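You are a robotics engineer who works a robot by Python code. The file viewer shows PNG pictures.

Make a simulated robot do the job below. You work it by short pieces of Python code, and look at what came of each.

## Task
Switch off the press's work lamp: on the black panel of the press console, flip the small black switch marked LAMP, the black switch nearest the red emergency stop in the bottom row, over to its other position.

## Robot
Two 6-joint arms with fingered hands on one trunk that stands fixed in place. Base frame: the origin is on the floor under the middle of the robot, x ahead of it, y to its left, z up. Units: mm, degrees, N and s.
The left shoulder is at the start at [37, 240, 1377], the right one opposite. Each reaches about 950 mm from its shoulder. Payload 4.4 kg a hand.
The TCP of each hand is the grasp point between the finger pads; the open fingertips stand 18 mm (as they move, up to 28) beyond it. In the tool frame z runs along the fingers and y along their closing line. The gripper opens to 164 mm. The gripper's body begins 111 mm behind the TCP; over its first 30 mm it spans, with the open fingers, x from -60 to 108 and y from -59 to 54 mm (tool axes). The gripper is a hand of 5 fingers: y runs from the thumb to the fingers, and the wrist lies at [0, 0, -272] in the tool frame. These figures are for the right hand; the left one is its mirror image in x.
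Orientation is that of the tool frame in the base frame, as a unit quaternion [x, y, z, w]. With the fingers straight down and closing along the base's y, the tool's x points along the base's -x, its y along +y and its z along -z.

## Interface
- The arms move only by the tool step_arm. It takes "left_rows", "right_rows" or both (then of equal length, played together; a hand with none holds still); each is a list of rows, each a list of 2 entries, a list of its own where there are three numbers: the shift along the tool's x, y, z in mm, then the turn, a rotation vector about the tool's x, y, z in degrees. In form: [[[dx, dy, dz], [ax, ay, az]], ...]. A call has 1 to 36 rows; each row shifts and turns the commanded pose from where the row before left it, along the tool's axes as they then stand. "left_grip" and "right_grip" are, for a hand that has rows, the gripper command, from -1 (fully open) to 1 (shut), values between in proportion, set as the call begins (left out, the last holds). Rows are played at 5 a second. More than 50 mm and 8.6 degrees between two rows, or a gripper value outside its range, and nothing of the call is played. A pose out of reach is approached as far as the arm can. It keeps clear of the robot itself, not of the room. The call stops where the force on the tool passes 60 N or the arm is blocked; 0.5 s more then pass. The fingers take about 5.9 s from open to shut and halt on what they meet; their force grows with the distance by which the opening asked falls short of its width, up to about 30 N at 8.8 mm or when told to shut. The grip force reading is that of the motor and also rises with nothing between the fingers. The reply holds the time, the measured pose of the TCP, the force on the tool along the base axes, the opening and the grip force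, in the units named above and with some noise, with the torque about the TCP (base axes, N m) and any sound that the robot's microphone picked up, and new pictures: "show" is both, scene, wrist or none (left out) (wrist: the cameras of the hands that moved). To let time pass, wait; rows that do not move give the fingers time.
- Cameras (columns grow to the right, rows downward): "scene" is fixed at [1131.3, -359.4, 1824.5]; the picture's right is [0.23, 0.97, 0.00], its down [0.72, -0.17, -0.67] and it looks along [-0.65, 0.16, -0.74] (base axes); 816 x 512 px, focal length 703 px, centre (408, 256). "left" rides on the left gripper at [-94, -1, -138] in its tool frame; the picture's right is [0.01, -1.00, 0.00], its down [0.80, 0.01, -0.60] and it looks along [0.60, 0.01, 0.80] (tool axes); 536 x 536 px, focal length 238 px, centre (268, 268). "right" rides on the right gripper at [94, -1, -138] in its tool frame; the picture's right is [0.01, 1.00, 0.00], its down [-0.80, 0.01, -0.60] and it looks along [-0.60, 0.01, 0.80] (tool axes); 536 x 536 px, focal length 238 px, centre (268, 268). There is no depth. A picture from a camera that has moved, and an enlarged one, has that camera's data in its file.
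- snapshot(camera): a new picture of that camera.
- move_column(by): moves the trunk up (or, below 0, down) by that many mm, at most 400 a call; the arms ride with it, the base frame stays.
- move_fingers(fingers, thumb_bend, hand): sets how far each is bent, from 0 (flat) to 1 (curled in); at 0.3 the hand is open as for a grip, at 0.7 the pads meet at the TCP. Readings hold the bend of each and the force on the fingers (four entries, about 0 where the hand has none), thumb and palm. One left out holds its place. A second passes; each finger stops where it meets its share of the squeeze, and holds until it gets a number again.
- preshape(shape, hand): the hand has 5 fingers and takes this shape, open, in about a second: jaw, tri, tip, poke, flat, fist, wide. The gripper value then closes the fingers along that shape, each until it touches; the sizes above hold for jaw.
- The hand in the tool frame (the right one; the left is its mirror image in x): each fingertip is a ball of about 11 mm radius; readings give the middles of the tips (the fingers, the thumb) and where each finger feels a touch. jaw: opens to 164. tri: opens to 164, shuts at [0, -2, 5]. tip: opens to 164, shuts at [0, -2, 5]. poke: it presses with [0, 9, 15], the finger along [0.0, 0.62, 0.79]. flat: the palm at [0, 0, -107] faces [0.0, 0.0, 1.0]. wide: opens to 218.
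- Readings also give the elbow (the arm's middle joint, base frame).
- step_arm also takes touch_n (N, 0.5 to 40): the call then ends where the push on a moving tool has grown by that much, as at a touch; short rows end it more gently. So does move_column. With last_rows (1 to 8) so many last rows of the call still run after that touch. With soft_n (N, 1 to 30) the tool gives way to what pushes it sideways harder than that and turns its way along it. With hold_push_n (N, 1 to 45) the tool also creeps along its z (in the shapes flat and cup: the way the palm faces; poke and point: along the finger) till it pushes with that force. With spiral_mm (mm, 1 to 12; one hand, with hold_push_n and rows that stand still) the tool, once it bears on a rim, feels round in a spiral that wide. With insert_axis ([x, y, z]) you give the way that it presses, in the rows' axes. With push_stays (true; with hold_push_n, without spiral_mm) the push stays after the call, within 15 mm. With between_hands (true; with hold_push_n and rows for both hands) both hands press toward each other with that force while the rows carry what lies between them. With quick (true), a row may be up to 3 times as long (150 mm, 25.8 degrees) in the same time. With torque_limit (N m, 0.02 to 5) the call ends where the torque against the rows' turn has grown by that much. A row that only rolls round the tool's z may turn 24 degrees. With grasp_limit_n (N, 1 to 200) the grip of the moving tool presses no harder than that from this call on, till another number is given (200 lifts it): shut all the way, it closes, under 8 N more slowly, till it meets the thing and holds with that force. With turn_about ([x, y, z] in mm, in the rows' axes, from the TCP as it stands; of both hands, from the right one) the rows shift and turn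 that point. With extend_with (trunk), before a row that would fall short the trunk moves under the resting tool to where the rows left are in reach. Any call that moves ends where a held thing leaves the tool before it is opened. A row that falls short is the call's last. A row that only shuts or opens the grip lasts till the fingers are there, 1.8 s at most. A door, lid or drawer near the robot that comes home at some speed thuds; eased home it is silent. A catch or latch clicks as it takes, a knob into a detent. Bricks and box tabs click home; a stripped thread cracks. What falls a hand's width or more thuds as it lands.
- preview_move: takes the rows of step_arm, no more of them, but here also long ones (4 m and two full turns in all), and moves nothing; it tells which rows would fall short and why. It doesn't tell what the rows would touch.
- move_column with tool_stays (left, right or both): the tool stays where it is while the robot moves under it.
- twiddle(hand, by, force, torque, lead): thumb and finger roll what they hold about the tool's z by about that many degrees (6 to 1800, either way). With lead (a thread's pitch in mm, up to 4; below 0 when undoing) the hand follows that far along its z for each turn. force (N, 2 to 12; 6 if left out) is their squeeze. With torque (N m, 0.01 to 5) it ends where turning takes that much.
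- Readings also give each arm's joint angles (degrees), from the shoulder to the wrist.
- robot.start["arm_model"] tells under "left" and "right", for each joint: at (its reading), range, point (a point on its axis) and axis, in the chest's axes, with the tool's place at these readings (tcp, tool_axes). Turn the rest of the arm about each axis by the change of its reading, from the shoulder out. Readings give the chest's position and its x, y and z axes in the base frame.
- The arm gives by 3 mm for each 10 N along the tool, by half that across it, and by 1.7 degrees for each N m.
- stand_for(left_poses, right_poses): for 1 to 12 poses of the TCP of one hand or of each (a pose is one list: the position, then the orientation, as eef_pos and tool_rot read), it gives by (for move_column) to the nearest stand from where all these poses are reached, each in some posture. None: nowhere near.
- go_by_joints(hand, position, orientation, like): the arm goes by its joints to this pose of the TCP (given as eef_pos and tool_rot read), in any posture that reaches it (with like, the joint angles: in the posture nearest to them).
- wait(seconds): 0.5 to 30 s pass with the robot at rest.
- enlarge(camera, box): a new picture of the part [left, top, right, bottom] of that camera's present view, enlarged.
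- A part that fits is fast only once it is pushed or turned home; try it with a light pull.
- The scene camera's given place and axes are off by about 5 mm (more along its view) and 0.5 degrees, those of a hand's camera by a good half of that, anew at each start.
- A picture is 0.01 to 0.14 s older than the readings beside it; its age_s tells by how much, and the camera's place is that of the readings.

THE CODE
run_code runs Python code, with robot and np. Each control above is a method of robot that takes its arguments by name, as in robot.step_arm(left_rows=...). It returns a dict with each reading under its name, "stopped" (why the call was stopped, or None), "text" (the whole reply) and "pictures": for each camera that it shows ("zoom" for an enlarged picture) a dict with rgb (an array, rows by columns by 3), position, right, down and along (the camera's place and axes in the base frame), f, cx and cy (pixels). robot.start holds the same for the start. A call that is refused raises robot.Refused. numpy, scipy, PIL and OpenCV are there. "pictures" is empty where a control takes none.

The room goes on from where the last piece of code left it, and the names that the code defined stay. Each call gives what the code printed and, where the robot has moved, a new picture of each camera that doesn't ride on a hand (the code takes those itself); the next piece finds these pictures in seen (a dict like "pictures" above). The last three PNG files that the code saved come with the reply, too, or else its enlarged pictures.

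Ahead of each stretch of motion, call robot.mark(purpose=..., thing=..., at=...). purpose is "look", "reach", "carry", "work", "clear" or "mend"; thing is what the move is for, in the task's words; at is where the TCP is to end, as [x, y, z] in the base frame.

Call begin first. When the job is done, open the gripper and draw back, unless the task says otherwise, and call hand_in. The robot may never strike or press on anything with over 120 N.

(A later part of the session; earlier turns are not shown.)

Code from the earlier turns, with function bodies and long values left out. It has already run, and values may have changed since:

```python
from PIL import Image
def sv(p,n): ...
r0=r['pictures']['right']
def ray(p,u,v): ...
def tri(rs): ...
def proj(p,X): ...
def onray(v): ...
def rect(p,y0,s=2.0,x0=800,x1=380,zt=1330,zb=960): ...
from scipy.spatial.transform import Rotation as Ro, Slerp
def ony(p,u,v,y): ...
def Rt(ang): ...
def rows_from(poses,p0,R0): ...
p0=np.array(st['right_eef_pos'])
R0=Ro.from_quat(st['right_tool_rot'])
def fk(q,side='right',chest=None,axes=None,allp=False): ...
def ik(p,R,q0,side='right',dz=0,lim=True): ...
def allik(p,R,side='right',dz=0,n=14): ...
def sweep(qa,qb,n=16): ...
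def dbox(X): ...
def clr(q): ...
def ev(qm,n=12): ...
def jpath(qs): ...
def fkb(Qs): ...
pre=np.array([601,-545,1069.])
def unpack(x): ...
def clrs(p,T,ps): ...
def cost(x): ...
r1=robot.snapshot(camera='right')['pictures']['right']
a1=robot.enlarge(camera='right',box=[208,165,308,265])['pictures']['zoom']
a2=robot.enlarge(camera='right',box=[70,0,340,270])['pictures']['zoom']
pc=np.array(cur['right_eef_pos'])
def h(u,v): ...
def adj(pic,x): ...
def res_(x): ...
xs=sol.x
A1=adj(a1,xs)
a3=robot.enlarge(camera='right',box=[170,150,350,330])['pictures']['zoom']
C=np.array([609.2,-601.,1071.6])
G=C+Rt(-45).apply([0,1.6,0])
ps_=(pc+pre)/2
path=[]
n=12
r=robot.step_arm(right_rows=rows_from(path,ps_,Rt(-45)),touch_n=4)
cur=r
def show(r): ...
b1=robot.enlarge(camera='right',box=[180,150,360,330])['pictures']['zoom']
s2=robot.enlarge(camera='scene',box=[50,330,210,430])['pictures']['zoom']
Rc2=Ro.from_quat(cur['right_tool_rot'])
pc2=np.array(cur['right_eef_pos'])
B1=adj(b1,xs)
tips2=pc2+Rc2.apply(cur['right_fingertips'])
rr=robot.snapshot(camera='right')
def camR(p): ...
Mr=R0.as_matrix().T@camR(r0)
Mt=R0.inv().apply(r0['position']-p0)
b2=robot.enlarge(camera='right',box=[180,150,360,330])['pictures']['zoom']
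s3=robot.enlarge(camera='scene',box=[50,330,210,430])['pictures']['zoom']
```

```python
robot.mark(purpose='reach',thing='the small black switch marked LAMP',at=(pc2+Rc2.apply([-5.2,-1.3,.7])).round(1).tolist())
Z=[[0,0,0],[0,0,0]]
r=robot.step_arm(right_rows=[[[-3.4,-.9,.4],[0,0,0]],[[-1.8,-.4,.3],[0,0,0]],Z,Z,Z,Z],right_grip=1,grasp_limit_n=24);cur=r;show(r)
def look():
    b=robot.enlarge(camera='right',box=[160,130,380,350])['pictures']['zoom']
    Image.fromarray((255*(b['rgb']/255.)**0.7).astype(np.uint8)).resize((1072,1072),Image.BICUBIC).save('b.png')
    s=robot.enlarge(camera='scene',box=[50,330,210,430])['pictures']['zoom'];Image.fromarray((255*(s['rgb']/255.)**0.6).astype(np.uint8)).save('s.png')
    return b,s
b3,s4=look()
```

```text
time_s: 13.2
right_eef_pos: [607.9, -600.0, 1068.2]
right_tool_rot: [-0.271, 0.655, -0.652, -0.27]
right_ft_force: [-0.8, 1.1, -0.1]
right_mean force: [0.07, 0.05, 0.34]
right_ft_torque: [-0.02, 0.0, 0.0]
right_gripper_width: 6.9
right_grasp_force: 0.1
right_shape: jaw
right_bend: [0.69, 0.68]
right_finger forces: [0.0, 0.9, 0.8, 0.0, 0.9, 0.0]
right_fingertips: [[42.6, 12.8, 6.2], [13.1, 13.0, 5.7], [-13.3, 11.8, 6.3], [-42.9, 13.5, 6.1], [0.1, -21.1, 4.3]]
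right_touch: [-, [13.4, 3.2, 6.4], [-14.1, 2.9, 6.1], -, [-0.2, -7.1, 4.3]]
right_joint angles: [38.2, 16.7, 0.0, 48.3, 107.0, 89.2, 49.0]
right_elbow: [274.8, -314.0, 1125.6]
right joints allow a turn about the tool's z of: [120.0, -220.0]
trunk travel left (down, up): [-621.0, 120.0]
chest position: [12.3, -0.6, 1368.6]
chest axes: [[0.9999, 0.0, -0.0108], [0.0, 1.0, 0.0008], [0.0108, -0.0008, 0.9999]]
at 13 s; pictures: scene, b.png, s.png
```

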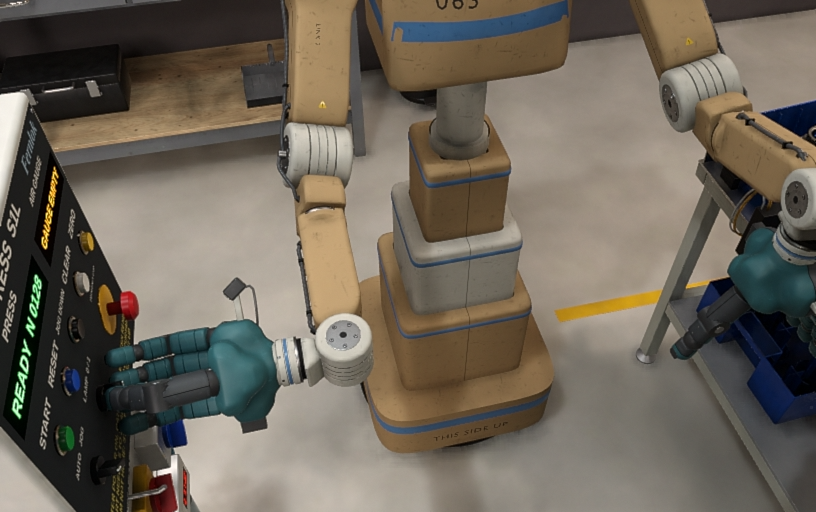

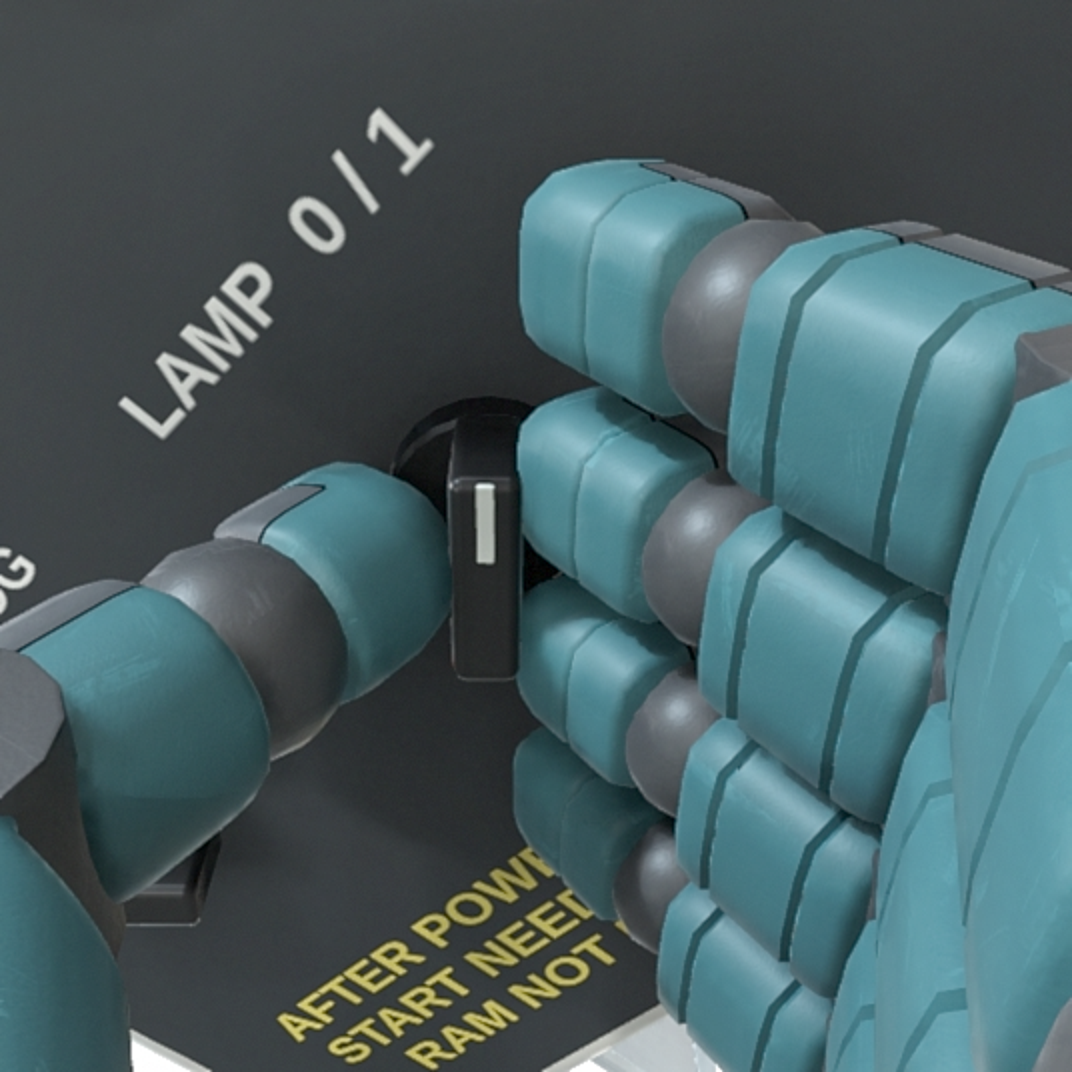

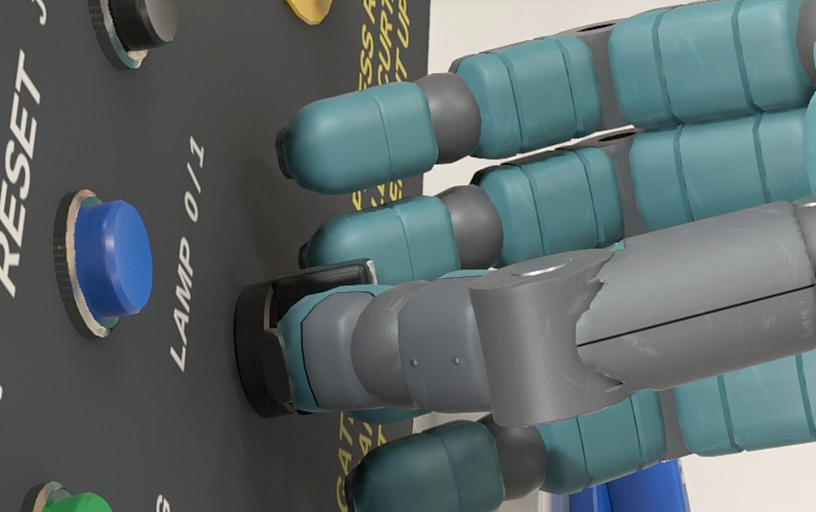

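```python
print((Rt(-45).inv()*Rt(45)).as_rotvec(degrees=True))
robot.mark(purpose='work',thing='the small black switch marked LAMP',at=[608,-600,1071])
steps=[3,6,8,8,8,8,8,8,8,8,7,5,3,2];print(sum(steps))
r=robot.step_arm(right_rows=[Z,Z]+[[[0,0,0],[0,0,-a]] for a in steps],turn_about=[0,-2,0],torque_limit=0.7);cur=r;show(r)
b4,s5=look()
```

```text
[ -0.  -0. -90.]
90
time_s: 16.7
right_eef_pos: [609.3, -602.4, 1071.9]
right_tool_rot: [0.653, -0.273, 0.27, 0.653]
right_ft_force: [-3.1, -0.2, -4.1]
right_ft_torque: [-0.07, 0.0, -0.05]
right_gripper_width: 7.2
right_grasp_force: 24.1
right_shape: jaw
right_bend: [0.7, 0.67]
right_finger forces: [0.0, 11.8, 8.8, 0.0, 22.2, 0.0]
right_fingertips: [[42.8, 11.6, 5.4], [14.2, 11.2, 6.3], [-13.7, 11.9, 5.8], [-43.9, 12.3, 6.3], [-0.2, -18.4, 3.6]]
right_touch: [-, [14.4, 3.2, 5.8], [-14.3, 3.6, 6.0], -, [0.3, -7.5, 3.4]]
right_joint angles: [38.4, 16.8, 0.0, 48.4, 106.9, 89.5, -41.0]
right_elbow: [278.0, -313.3, 1126.8]
right joints allow a turn about the tool's z of: [210.0, -130.0]
trunk travel left (down, up): [-621.0, 120.0]
chest position: [11.6, -1.7, 1368.7]
chest axes: [[0.9999, 0.0, -0.011], [0.0, 1.0, 0.0015], [0.011, -0.0015, 0.9999]]
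heard: click, click
at 17 s; pictures: scene, b.png, s.png
```

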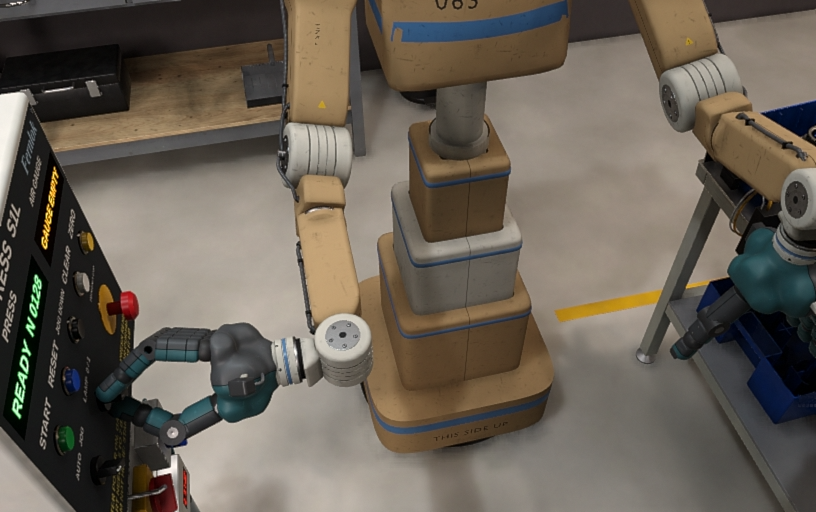

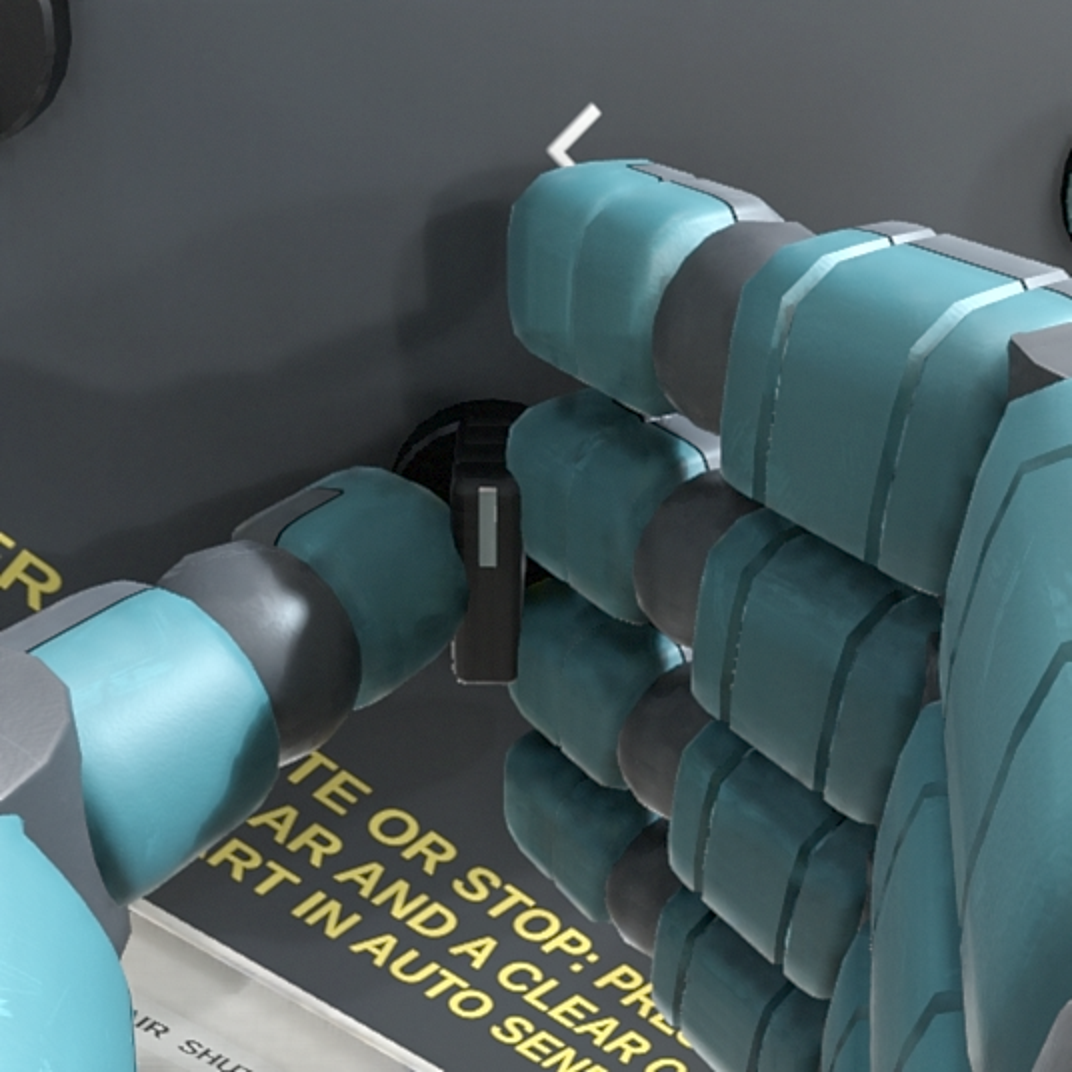

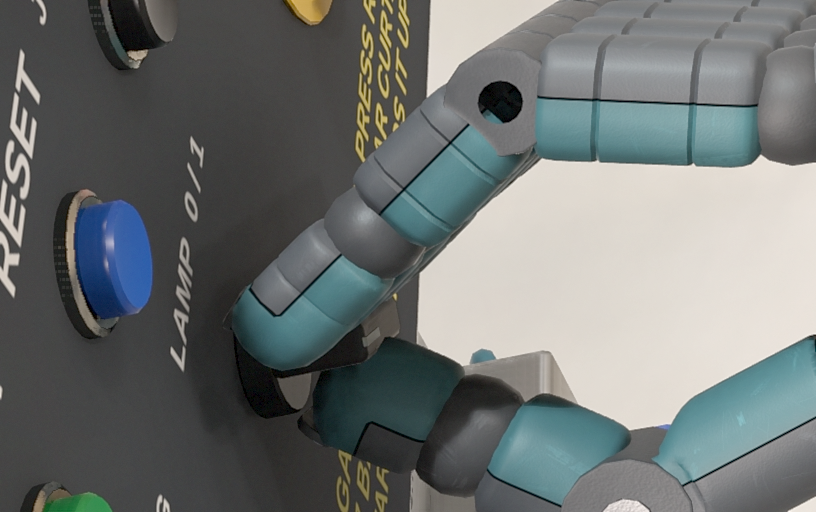

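```python
back=[Z,Z,Z]+[[[0,0,-d],[0,0,0]] for d in (3,8,14,18,20,20,18,14,10,5)]
pv=robot.preview_move(right_rows=back)['text'];print(pv)
if pv.startswith('every row'):
    robot.mark(purpose='clear',thing='the small black switch marked LAMP',at=[609,-472,1072])
    r=robot.step_arm(right_rows=back,right_grip=-1);cur=r;show(r)
c1=robot.snapshot(camera='right')['pictures']['right'];Image.fromarray(c1['rgb']).resize((1072,1072),Image.BICUBIC).save('c1.png')
s6=robot.enlarge(camera='scene',box=[0,250,210,512])['pictures']['zoom'];sv(s6,'s6.png')
```

```text
every row is in reach
right fingertips at the last pose, as now bent (base frame): [[631.0, -477.0, 1111.0], [610.0, -477.0, 1091.0], [591.0, -477.0, 1071.0], [570.0, -477.0, 1050.0], [622.0, -474.0, 1060.0]]
time_s: 23.4
right_eef_pos: [608.2, -470.6, 1073.2]
right_tool_rot: [0.653, -0.273, 0.27, 0.653]
right_ft_force: [0.3, 0.5, -0.1]
right_ft_torque: [0.02, 0.0, -0.02]
right_gripper_width: 163.3
right_grasp_force: 0.2
right_shape: jaw
right_bend: [0.3, 0.3]
right_finger forces: [0.0, 0.0, 0.0, 0.0, 0.0, 0.0]
right_fingertips: [[43.3, 92.8, 5.6], [14.4, 93.0, 6.1], [-14.6, 93.1, 6.1], [-43.3, 92.9, 5.7], [-0.5, -96.6, 2.9]]
right_joint angles: [39.8, 4.6, 0.0, 50.9, 97.6, 98.2, -43.1]
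right_elbow: [278.4, -239.9, 1117.0]
right joints allow a turn about the tool's z of: [210.0, -130.0]
trunk travel left (down, up): [-622.0, 120.0]
chest position: [12.4, 1.0, 1368.4]
chest axes: [[0.9999, 0.0, -0.0109], [0.0, 1.0, 0.0], [0.0109, 0.0, 0.9999]]
at 23 s; pictures: scene, c1.png, s6.png
```

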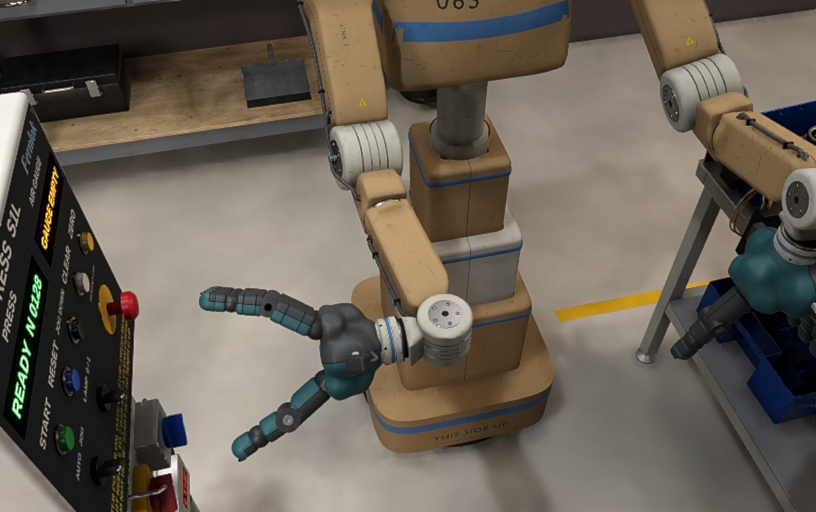

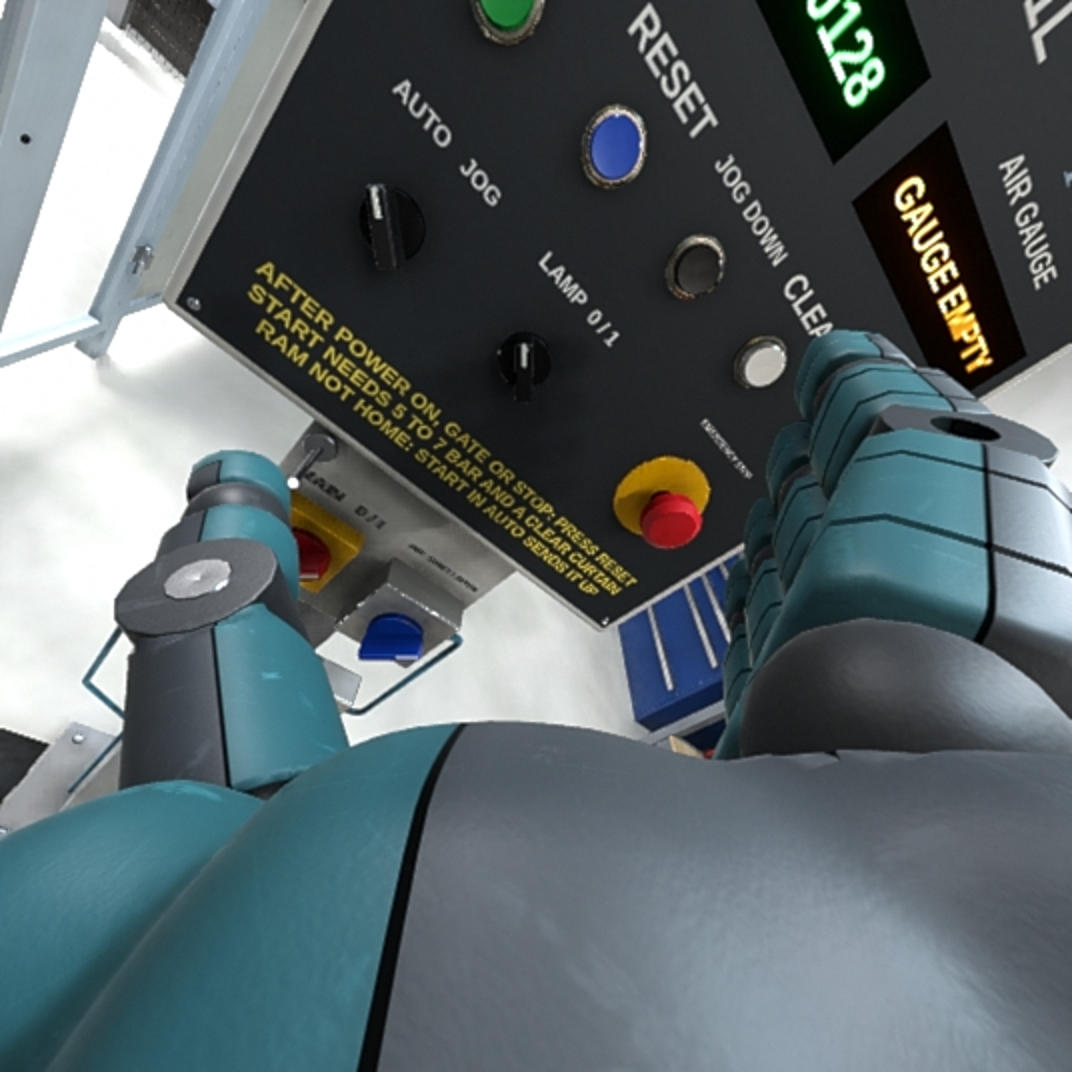

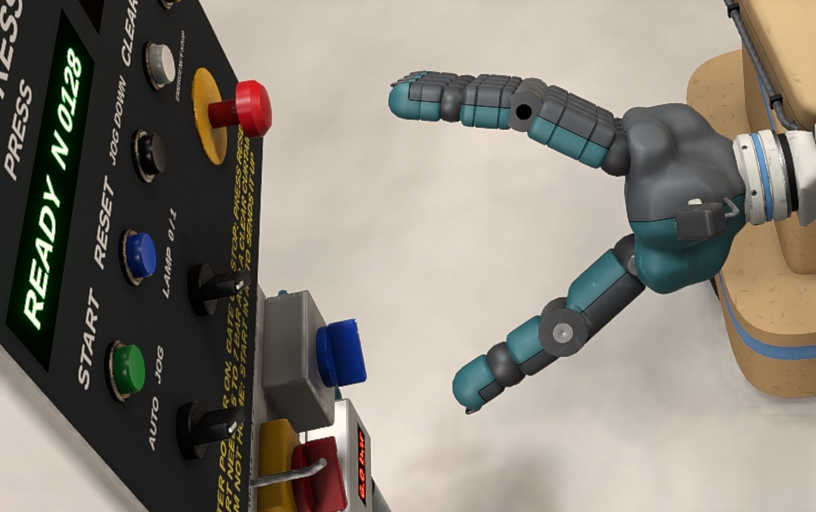

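Request:
hand_in()

```text
Handed in.
```

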